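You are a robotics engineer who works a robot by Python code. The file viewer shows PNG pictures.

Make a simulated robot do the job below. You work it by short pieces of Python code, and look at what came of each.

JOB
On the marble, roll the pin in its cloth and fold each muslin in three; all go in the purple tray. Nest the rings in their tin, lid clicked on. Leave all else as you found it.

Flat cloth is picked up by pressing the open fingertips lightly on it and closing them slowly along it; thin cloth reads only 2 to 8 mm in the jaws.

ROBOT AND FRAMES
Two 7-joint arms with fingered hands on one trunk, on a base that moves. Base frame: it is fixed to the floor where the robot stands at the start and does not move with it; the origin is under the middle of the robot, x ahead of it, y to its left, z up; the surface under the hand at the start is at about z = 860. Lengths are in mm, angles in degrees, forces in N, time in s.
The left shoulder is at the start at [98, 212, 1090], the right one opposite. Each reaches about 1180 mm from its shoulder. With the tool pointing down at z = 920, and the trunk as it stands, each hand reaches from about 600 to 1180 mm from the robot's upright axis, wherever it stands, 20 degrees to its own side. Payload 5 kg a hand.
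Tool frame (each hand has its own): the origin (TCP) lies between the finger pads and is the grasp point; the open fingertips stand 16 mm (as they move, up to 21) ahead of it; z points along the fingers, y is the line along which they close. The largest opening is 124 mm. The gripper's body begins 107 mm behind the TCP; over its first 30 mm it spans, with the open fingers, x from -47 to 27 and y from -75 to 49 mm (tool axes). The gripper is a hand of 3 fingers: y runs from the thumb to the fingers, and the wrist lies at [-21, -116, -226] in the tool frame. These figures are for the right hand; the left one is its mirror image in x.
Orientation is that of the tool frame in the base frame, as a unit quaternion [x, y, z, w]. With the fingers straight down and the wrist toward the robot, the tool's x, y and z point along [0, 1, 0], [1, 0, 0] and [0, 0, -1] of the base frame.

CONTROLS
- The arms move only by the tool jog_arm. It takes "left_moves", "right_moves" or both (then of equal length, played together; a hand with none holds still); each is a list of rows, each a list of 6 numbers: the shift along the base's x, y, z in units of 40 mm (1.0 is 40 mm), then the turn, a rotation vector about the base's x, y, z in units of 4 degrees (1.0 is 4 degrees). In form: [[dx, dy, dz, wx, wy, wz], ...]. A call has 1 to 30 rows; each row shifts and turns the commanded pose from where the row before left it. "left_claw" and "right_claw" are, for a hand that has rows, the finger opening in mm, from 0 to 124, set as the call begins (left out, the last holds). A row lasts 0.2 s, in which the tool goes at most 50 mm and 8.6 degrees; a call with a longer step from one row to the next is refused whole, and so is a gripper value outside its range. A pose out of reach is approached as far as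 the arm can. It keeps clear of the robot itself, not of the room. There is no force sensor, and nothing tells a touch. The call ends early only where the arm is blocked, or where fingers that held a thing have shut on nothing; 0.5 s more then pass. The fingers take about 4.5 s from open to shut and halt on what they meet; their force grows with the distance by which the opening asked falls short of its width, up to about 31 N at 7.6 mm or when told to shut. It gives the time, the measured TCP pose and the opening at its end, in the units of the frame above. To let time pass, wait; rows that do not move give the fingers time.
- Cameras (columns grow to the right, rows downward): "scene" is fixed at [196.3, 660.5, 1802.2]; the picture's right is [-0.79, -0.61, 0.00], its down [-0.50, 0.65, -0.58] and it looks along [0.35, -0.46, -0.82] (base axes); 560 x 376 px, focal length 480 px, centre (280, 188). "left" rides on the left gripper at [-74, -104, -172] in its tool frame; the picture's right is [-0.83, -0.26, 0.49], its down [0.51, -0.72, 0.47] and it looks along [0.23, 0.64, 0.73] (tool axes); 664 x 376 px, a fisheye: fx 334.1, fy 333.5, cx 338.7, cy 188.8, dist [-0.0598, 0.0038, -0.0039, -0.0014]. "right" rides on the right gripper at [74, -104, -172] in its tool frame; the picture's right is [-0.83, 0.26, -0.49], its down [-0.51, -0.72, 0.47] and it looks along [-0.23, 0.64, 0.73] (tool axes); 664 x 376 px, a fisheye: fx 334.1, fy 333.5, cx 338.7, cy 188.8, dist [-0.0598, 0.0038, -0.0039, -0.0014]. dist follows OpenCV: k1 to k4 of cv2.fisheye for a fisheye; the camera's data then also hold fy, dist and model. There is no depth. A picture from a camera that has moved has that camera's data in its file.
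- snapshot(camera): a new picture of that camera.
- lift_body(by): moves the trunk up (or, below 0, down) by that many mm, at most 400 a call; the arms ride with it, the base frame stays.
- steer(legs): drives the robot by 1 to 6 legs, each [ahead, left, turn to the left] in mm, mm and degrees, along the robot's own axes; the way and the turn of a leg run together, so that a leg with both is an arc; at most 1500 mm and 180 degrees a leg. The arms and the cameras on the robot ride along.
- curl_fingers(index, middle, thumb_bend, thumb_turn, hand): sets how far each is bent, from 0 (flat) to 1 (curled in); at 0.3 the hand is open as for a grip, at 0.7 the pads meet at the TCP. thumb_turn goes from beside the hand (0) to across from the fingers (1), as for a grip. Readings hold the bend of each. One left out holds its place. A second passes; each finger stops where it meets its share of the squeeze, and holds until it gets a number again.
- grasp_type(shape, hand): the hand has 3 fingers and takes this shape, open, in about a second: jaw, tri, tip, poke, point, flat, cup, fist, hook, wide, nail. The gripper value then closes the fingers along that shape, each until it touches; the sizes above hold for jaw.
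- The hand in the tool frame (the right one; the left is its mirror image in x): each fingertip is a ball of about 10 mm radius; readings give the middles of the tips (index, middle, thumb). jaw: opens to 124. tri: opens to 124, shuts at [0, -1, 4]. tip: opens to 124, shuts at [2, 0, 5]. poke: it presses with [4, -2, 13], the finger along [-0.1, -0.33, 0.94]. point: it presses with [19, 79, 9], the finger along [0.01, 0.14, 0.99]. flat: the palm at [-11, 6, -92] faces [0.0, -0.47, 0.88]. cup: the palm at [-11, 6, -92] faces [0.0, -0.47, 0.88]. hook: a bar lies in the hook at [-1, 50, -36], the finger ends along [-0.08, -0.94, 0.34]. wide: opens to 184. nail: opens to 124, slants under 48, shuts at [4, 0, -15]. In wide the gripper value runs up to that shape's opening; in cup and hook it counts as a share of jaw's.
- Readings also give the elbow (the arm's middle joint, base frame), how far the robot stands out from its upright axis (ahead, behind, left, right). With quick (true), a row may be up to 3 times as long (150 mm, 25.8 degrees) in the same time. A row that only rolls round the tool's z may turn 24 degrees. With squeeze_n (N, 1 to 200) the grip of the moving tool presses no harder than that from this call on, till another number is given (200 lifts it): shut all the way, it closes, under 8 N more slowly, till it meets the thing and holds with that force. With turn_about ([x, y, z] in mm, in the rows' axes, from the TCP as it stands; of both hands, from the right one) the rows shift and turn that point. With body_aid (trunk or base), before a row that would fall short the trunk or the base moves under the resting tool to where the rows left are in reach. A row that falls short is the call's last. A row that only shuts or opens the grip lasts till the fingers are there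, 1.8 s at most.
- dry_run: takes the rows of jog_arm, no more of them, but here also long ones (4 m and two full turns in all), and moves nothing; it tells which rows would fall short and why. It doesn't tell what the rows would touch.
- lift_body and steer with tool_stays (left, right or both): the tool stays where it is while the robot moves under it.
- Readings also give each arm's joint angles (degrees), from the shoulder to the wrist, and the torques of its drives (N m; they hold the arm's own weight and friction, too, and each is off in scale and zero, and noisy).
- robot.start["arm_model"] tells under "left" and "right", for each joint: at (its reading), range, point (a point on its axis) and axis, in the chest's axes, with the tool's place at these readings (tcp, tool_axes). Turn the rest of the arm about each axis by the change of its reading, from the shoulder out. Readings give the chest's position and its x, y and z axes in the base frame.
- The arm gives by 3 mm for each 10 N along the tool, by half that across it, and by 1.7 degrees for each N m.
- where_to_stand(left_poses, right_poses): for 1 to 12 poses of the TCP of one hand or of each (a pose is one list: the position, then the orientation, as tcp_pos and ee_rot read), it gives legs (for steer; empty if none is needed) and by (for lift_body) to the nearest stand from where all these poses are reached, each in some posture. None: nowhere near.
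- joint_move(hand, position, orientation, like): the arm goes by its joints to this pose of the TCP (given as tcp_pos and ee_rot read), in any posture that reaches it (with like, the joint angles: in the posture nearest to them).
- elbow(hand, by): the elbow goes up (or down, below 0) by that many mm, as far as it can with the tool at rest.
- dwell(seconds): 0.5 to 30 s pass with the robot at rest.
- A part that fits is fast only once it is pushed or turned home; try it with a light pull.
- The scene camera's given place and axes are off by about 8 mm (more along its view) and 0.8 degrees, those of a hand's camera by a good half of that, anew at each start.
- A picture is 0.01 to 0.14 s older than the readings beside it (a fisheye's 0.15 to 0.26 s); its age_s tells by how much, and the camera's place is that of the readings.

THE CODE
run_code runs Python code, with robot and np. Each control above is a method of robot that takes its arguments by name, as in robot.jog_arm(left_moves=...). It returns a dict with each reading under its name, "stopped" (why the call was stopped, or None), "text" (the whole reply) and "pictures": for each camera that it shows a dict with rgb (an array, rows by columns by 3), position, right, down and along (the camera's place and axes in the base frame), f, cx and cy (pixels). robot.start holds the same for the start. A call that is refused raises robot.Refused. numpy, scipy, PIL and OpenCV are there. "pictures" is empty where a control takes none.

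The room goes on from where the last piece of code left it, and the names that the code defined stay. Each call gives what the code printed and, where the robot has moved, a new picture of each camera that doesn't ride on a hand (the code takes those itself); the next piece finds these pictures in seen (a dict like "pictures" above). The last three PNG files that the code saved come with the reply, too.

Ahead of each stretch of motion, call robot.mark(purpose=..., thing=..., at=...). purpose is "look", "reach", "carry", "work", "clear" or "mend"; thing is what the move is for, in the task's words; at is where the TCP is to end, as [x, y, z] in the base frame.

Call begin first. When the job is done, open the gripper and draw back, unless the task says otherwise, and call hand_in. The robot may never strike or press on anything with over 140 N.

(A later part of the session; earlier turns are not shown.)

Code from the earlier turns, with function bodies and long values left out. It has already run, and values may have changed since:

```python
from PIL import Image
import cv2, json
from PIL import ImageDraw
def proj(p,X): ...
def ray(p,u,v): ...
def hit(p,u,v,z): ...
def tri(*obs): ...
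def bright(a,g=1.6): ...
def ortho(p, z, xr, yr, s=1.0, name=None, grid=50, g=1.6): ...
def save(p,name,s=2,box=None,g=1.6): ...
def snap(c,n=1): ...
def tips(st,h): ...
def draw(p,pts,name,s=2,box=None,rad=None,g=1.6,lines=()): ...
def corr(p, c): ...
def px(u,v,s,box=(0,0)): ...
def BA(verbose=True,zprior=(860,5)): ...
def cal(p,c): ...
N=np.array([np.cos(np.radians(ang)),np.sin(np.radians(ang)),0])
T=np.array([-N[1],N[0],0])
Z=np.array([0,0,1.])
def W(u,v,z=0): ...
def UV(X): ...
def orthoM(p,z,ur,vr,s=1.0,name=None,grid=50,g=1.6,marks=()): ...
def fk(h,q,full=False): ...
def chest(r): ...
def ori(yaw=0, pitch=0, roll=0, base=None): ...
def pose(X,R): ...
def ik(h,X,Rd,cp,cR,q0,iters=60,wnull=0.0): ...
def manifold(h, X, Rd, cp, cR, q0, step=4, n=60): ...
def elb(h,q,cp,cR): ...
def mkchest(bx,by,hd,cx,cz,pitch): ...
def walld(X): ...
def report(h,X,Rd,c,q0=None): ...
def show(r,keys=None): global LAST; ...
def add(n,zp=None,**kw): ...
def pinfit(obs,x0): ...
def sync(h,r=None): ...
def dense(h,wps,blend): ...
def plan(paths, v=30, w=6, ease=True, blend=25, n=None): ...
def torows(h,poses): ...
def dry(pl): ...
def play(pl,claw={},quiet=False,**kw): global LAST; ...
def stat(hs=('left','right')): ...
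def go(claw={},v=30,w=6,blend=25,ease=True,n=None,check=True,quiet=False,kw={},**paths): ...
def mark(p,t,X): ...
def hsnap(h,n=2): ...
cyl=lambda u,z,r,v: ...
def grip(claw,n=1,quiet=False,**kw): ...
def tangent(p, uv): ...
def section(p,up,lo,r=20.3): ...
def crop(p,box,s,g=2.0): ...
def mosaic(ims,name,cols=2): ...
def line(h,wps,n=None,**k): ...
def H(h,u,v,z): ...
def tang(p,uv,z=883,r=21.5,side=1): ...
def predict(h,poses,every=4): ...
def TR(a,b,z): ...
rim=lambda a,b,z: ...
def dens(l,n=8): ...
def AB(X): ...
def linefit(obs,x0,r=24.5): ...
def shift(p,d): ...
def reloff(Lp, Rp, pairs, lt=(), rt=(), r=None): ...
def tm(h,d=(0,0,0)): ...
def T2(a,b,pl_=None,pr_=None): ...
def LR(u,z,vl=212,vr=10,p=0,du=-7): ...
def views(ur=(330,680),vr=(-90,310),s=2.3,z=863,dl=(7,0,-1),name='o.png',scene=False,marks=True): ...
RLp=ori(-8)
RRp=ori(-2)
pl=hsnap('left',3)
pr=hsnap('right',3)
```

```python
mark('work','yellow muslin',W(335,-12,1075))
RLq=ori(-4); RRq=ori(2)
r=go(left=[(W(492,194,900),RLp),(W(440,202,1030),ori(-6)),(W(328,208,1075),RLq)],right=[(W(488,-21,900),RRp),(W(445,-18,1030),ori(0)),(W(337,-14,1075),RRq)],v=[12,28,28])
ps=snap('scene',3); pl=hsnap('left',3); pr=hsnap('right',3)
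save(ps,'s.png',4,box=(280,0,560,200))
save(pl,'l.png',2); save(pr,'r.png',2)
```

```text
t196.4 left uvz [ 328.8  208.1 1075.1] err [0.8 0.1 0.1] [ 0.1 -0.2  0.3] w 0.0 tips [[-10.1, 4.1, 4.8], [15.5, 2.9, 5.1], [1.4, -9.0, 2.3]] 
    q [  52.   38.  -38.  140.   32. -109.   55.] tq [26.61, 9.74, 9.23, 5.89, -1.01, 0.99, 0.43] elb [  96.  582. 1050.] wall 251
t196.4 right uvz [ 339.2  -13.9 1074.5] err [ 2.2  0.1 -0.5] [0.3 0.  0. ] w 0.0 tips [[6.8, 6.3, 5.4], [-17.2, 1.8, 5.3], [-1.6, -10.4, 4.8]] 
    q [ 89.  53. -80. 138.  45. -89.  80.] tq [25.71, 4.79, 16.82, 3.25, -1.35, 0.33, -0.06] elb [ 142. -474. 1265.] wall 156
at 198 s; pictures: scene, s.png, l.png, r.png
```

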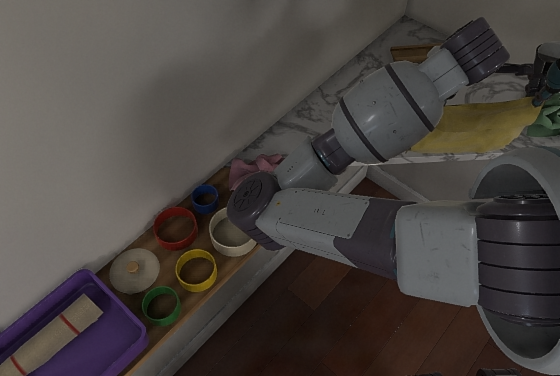

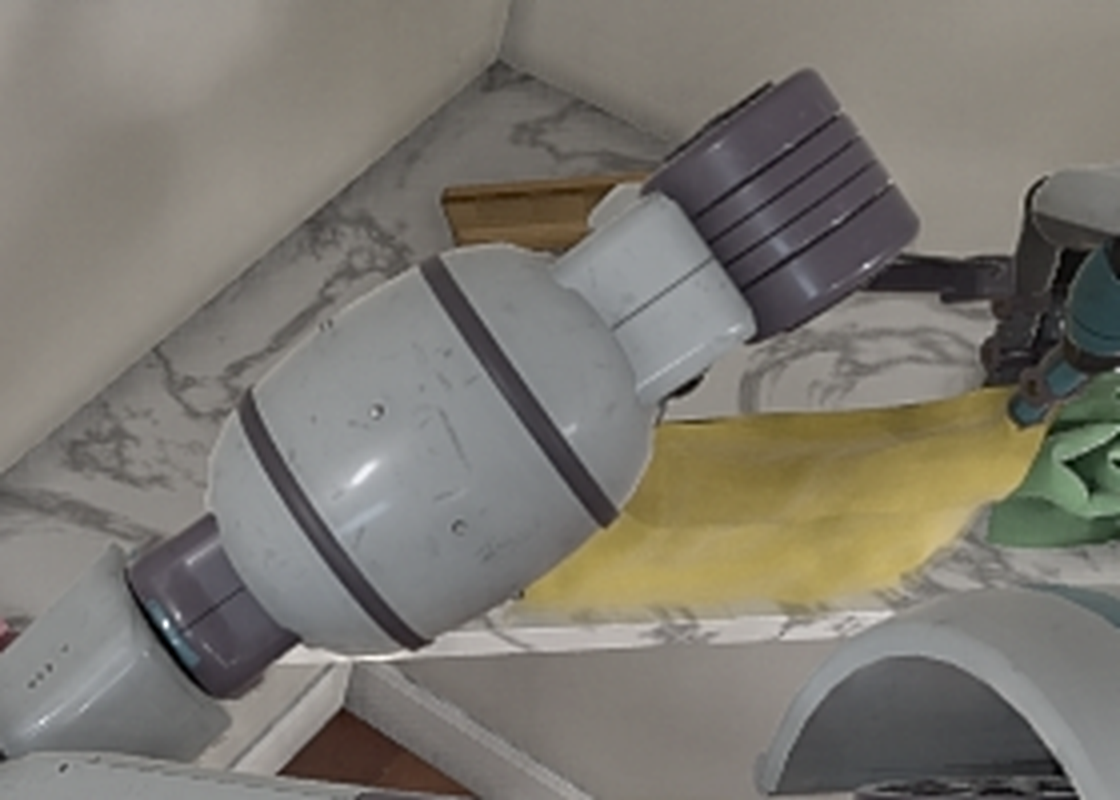

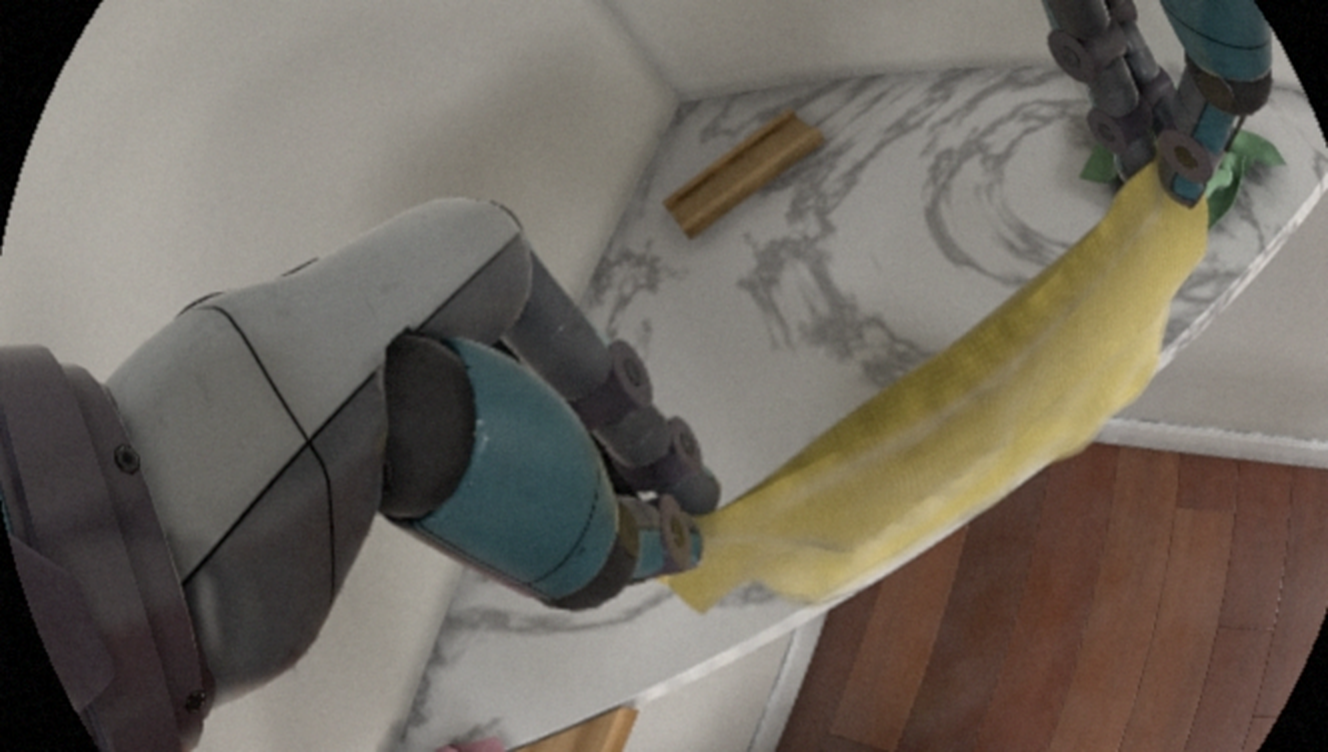

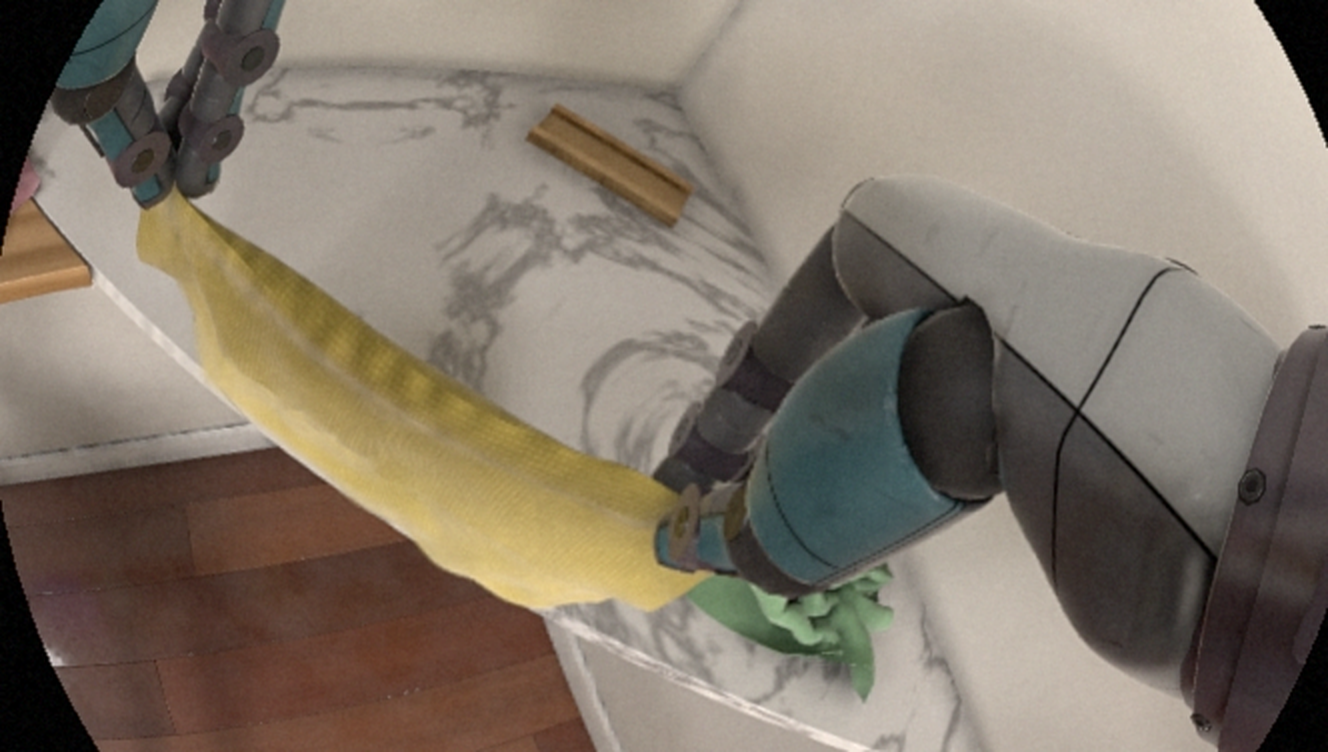

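```python
ps=snap('scene',1); pl=hsnap('left',1); pr=hsnap('right',1)
save(ps,'s.png',8,box=(390,70,560,180))
save(pl,'l.png',4,box=(310,60,640,330)); save(pr,'r.png',4,box=(40,60,380,330))
psc=cal(ps,'scene')
for z in (880,900,920,940,980): print(z,[((proj(psc,W(337,v,z))-[390,70])*8).round() for v in (235,100,-40)])
```

```text
880 [array([ 99., 708.]), array([529., 686.]), array([970., 662.])]
900 [array([114., 668.]), array([549., 645.]), array([996., 621.])]
920 [array([128., 626.]), array([570., 603.]), array([1023.,  579.])]
940 [array([143., 583.]), array([591., 560.]), array([1051.,  536.])]
980 [array([175., 493.]), array([636., 470.]), array([1109.,  446.])]
at 201 s; pictures: s.png, l.png, r.png
```

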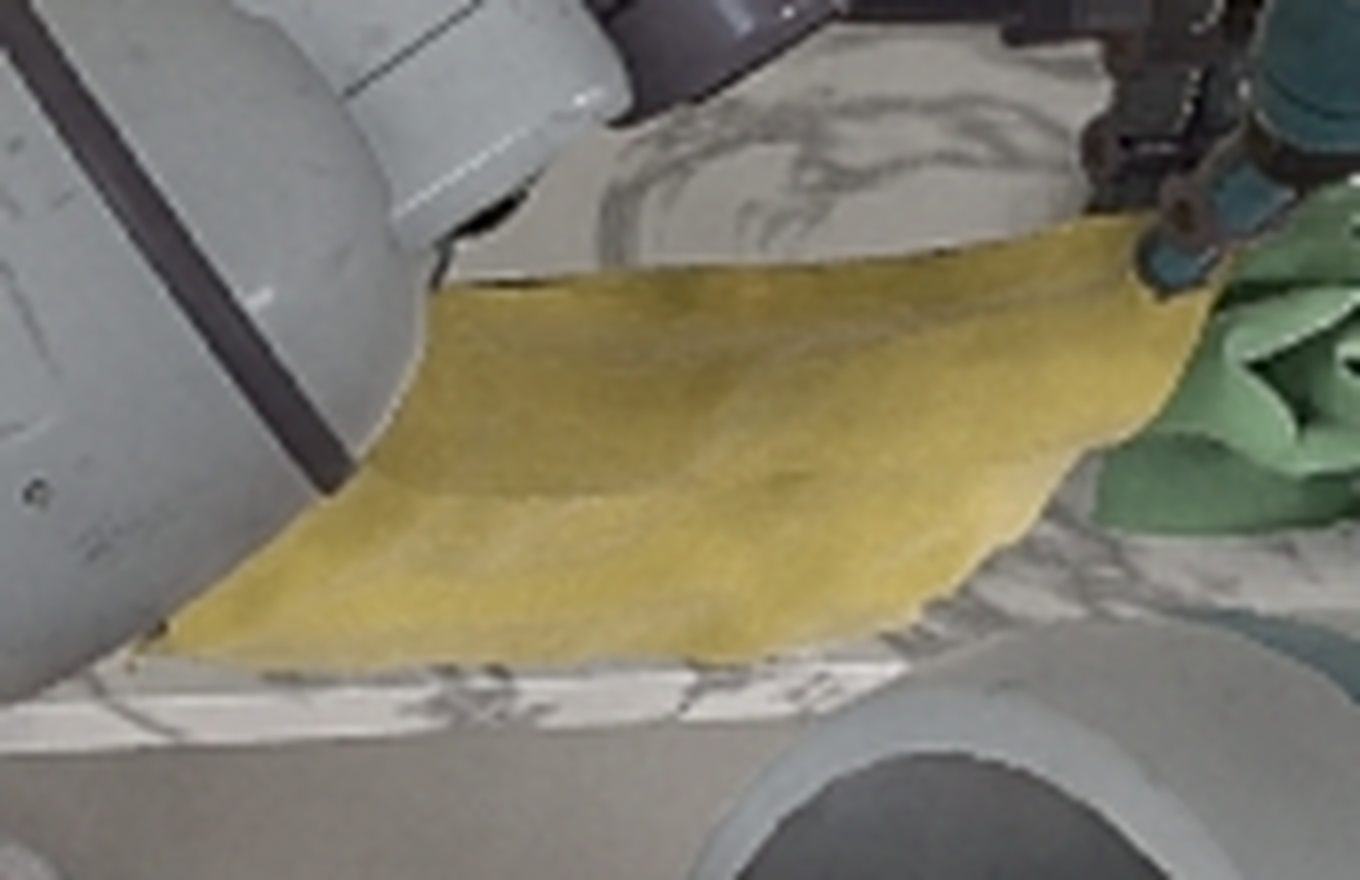

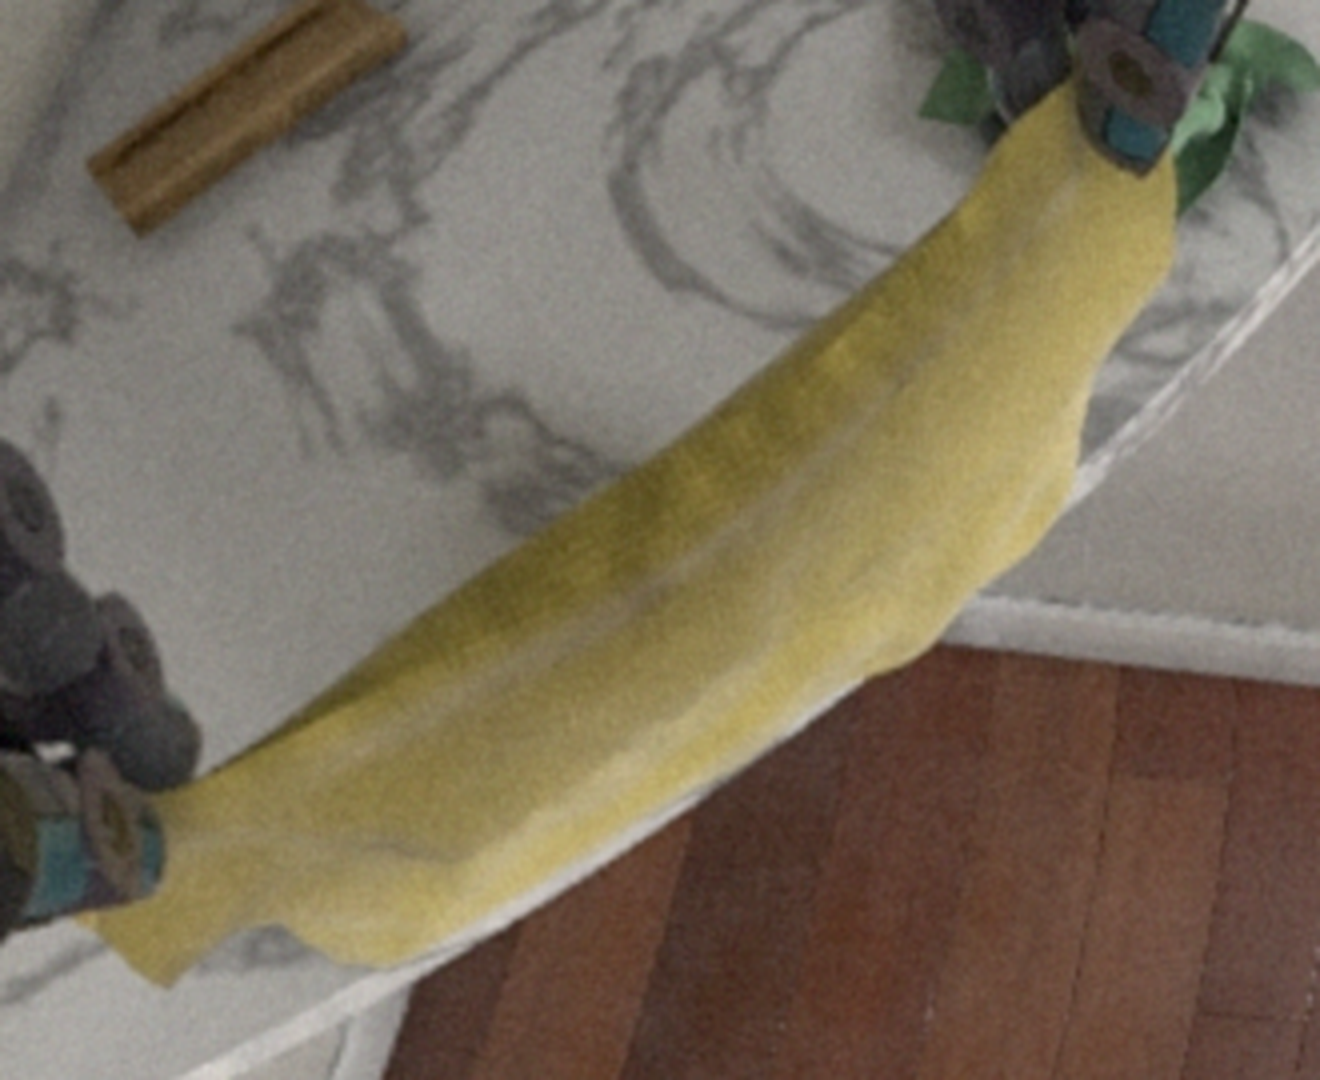

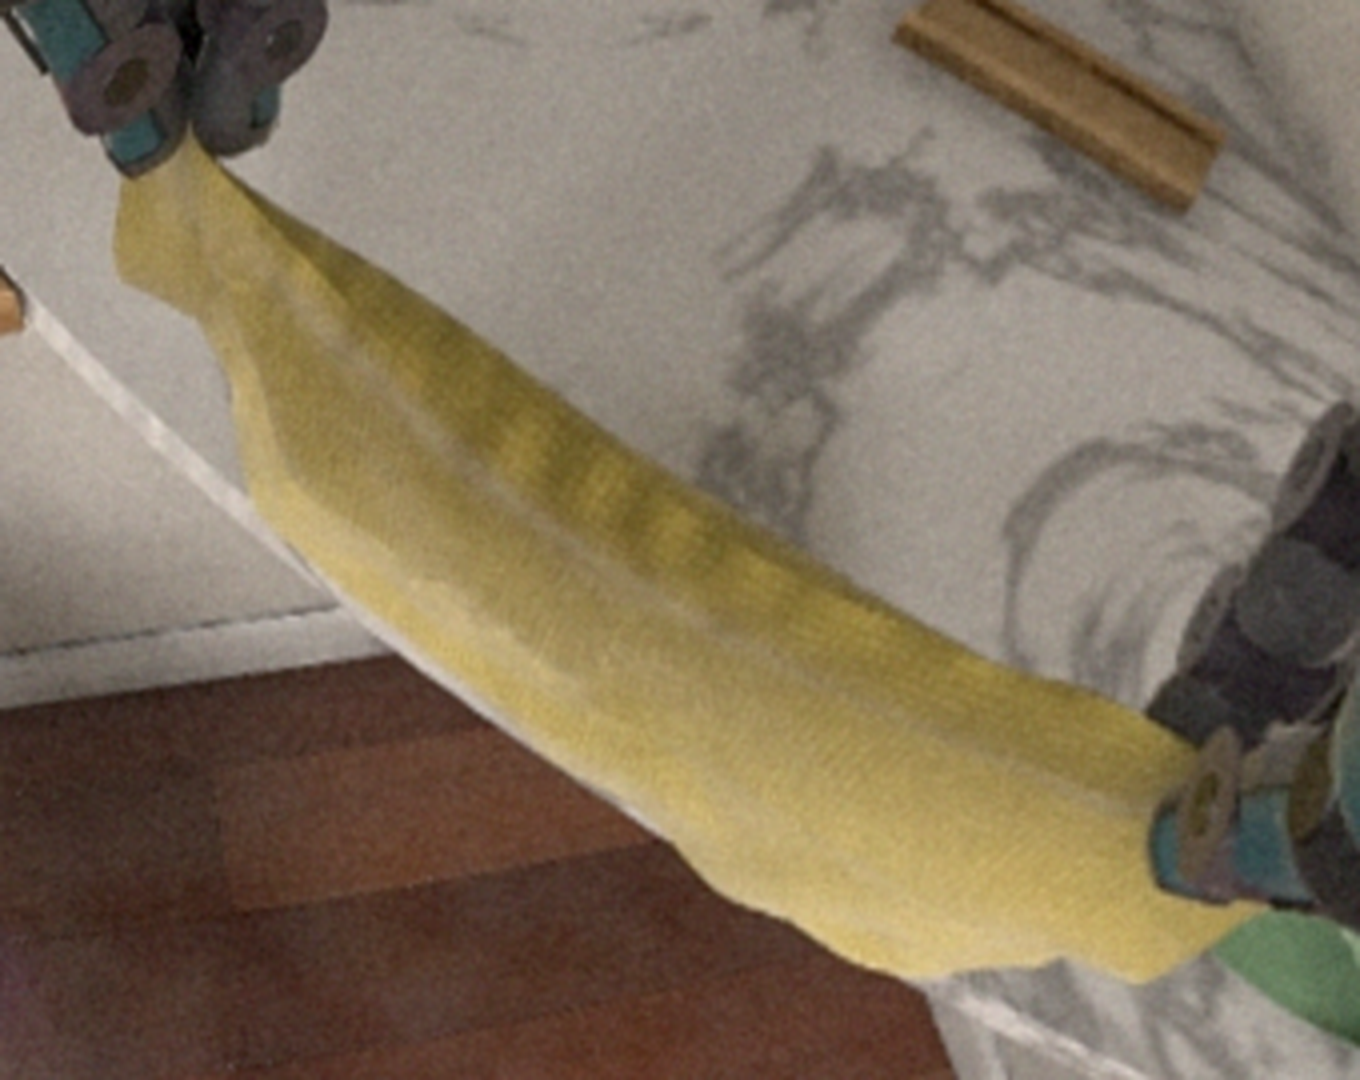

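```python
pls=shift(pl,W(9,2,-1))
for a,b in [((351.3,307),(68.8,128)),((603.8,123.8),(326,306)),((310+385/4,60+968/4),(40+255/4,60+515/4)),((310+1075/4,60+490/4),(40+1060/4,60+960/4)),((310+915/4,60+662/4),(40+925/4,60+978/4))]:
    o=tri((pls,*a),(pr,*b)); print(UV(o[0]),o[1])
def orthoV(p,u0,vr,zr,s=3):
    vs=np.arange(vr[1],vr[0],-1/s); zs=np.arange(zr[1],zr[0],-1/s)
    ZZ,VV=np.meshgrid(zs,vs,indexing='ij')
    X=u0*N+VV[...,None]*T+ZZ[...,None]*Z
    uv=proj(p,X).astype(np.float32)
    im=Image.fromarray(bright(cv2.remap(p['rgb'],uv[...,0],uv[...,1],cv2.INTER_CUBIC),1.6)); d=ImageDraw.Draw(im,'RGBA')
    for z in range(int(np.ceil(zr[0]/20))*20,int(zr[1])+1,20):
        r=(zr[1]-z)*s; d.line([(0,r),(im.width,r)],fill=(0,255,255,60)); d.text((2,r),str(z),fill=(255,255,0,255))
    for y in range(int(np.ceil(vr[0]/50))*50,int(vr[1])+1,50):
        c=(vr[1]-y)*s; d.line([(c,0),(c,im.height)],fill=(0,255,255,60)); d.text((c+2,2),str(y),fill=(255,255,0,255))
    return im
orthoV(psc,335,(-80,280),(860,1110),4).save('o.png')
```

```text
[ 324.2  225.7 1016.4] [1. 1.]
[ 319.5  -32.3 1024.8] [0.1 0.1]
[340.6 207.9 906.1] [0.4 0.4]
[368.1 -64.4 848.3] [13.9 13.9]
[ 641.  -235.4 -117.7] [8.4 8.4]
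at 201 s; pictures: o.png
```

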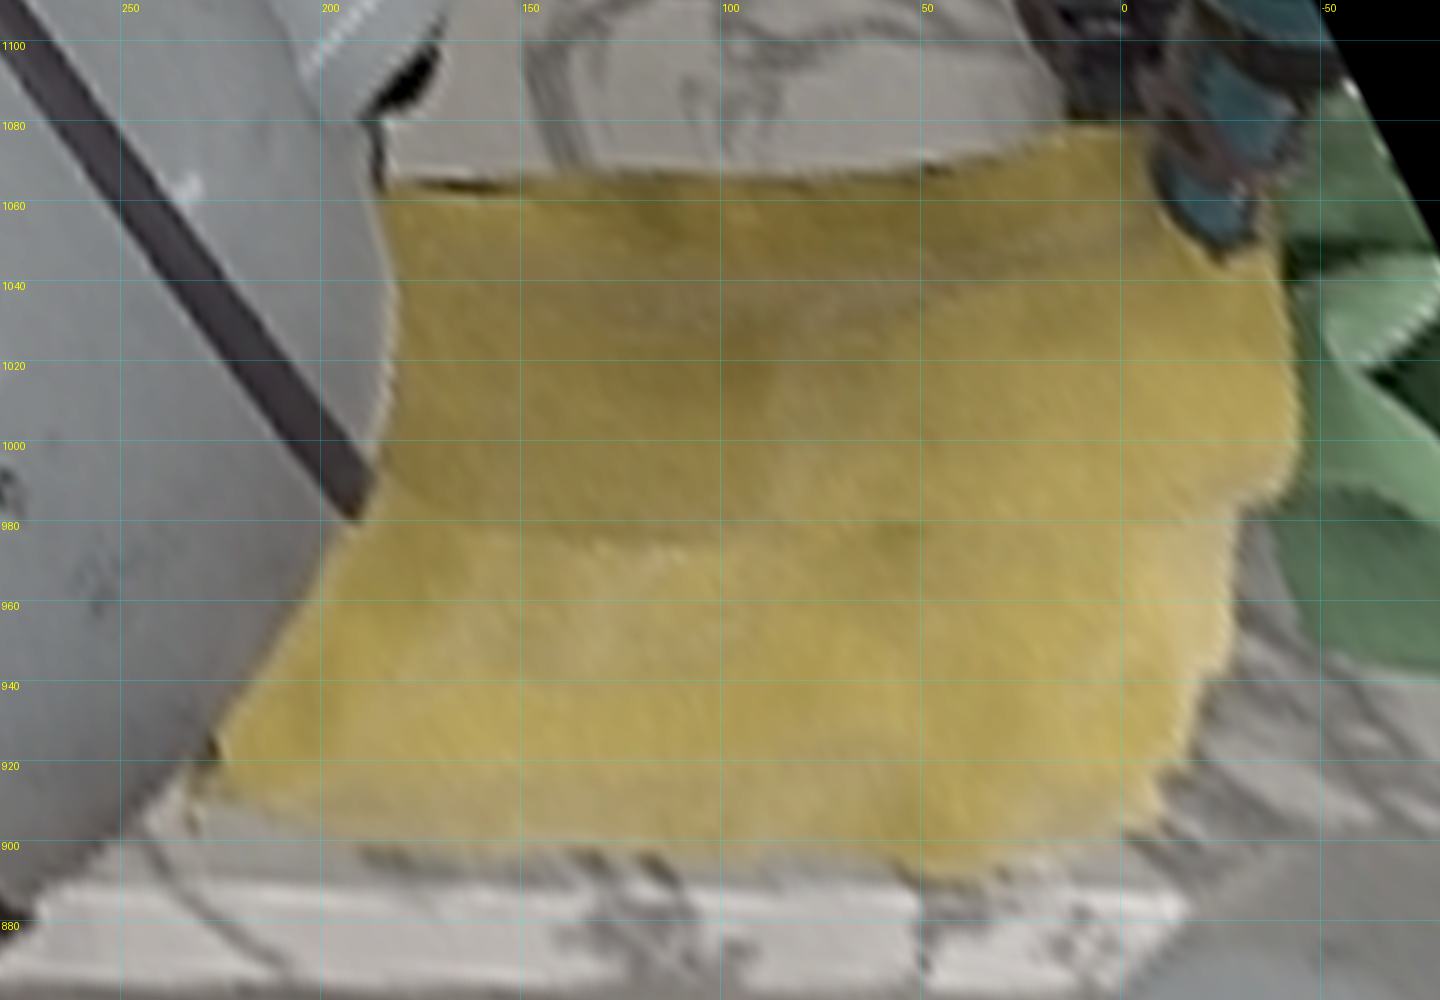

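```python
mark('work','yellow muslin',W(500,-14,952))
def LR(u,z,vl=212,vr=-14,p=0,du=-9,yl=-4,yr=2): return (W(u+du,vl,z),ori(yl,p)),(W(u,vr,z),ori(yr,p))
wp=[LR(335,985),LR(375,955),LR(500,952)]
r=go(left=[w[0] for w in wp],right=[w[1] for w in wp],v=[28,24,20],blend=20)
ps=snap('scene',2); pl=hsnap('left',2); pr=hsnap('right',2)
save(pl,'l.png',2); save(pr,'r.png',2)
views(ur=(330,600),dl=(9,2,-1),scene=True)
```

```text
t204.2 left uvz [492.5 211.9 952.5] err [ 1.5 -0.1  0.5] [0.  0.1 0.3] w 0.0 tips [[-10.1, 4.1, 4.8], [15.5, 2.9, 5.1], [1.4, -9.0, 2.3]] 
    q [ 51.  34. -43. 113.  25. -86.  44.] tq [32.53, 10.55, 11.9, 9.63, -0.99, 0.97, 0.42] elb [ 104.  554. 1031.] wall 265
t204.2 right uvz [502.4 -13.7 951.5] err [ 2.4  0.3 -0.5] [0. 0. 0.] w 0.0 tips [[6.8, 6.3, 5.4], [-17.2, 1.8, 5.3], [-0.4, -9.8, 4.8]] 
    q [ 84.  45. -85. 111.  38. -72.  71.] tq [31.84, 5.69, 19.81, 5.37, -1.29, 0.34, -0.09] elb [ 176. -427. 1216.] wall 166
at 205 s; pictures: scene, l.png, r.png, o.png
```

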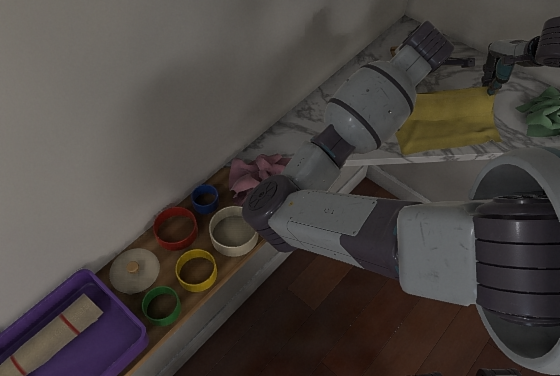

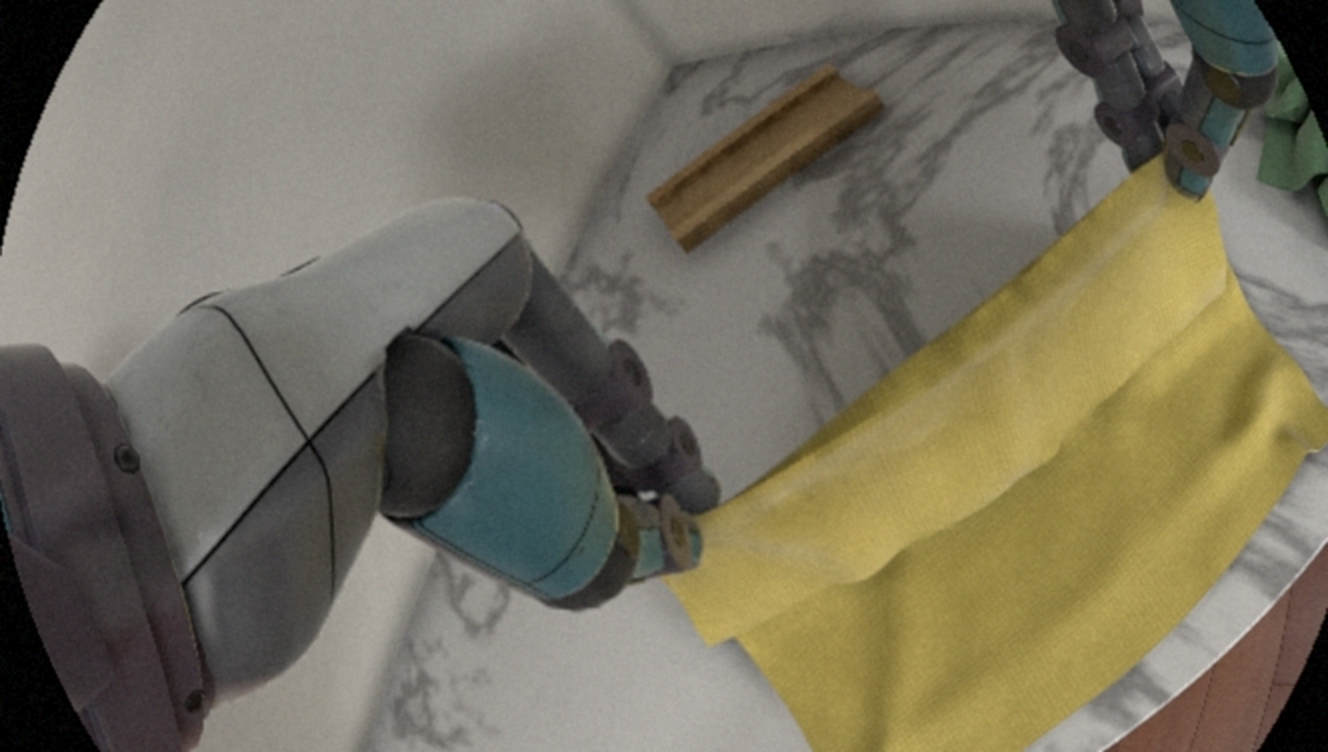

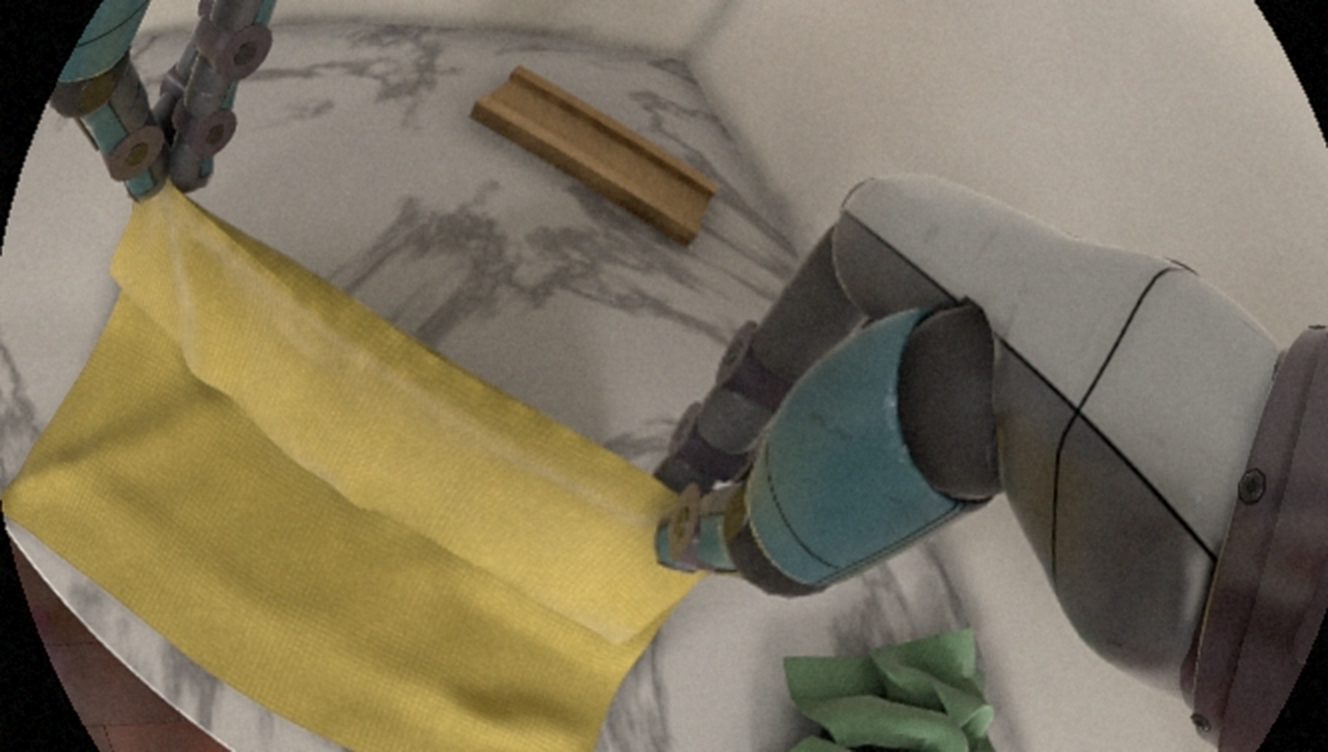

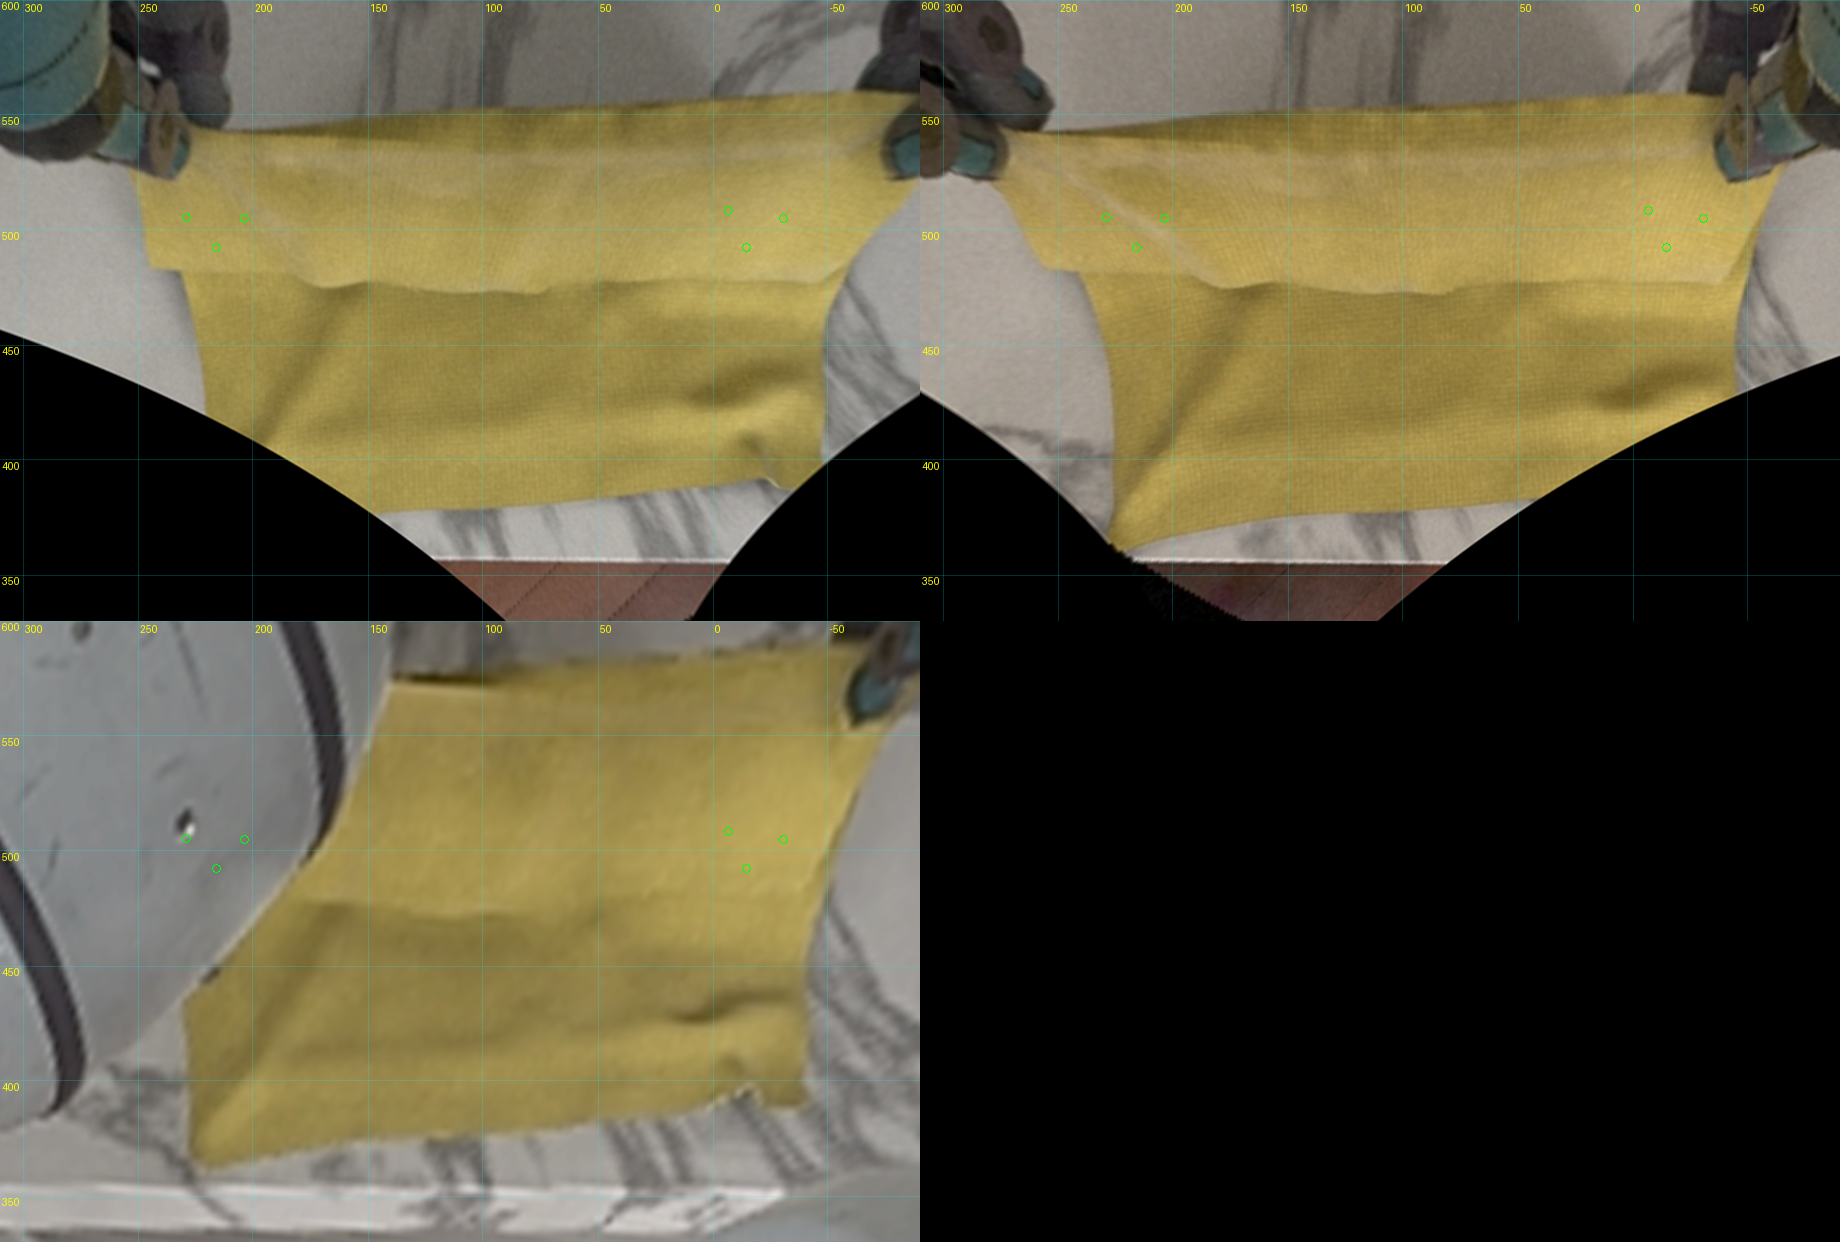

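```python
mark('work','yellow muslin',W(404,-14,887))
Lp=[(W(463-9,212,951),ori(0)),(W(420-9,212,930),ori(3)),(W(390-9,212,900),ori(5)),(W(382-9,212,888),ori(5))]
Rp=[(W(472,-14,950),ori(3)),(W(436,-14,929),ori(4)),(W(411,-14,899),ori(5)),(W(404,-14,887),ori(5))]
r=go(left=Lp,right=Rp,v=[16,16,14,10],blend=15)
ps=snap('scene',2); pl=hsnap('left',2); pr=hsnap('right',2)
save(pl,'l.png',2); save(pr,'r.png',2)
views(ur=(330,600),dl=(9,2,-1),scene=True)
```

```text
t207.8 left uvz [375.1 211.2 888.6] err [ 2.1 -0.8  0.6] [ 0.1 -0.   0.3] w 0.0 tips [[-10.1, 4.1, 4.8], [15.5, 2.9, 5.1], [1.4, -9.0, 2.3]] 
    q [ 38.  37. -46. 125.  12. -91.  59.] tq [24.02, 10.03, 8.74, 9.8, -1.05, 0.79, 0.22] elb [ 21. 576. 993.] wall 308
t207.8 right uvz [407.1 -14.2 886.9] err [ 3.1 -0.2 -0.1] [0. 0. 0.] w 0.0 tips [[6.8, 6.3, 5.4], [-17.2, 1.8, 5.3], [-0.4, -9.8, 4.8]] 
    q [ 77.  49. -89. 121.  28. -71.  77.] tq [26.15, 7.48, 17.34, 6.34, -1.28, 0.34, -0.07] elb [ 136. -452. 1187.] wall 176
at 209 s; pictures: scene, l.png, r.png, o.png
```

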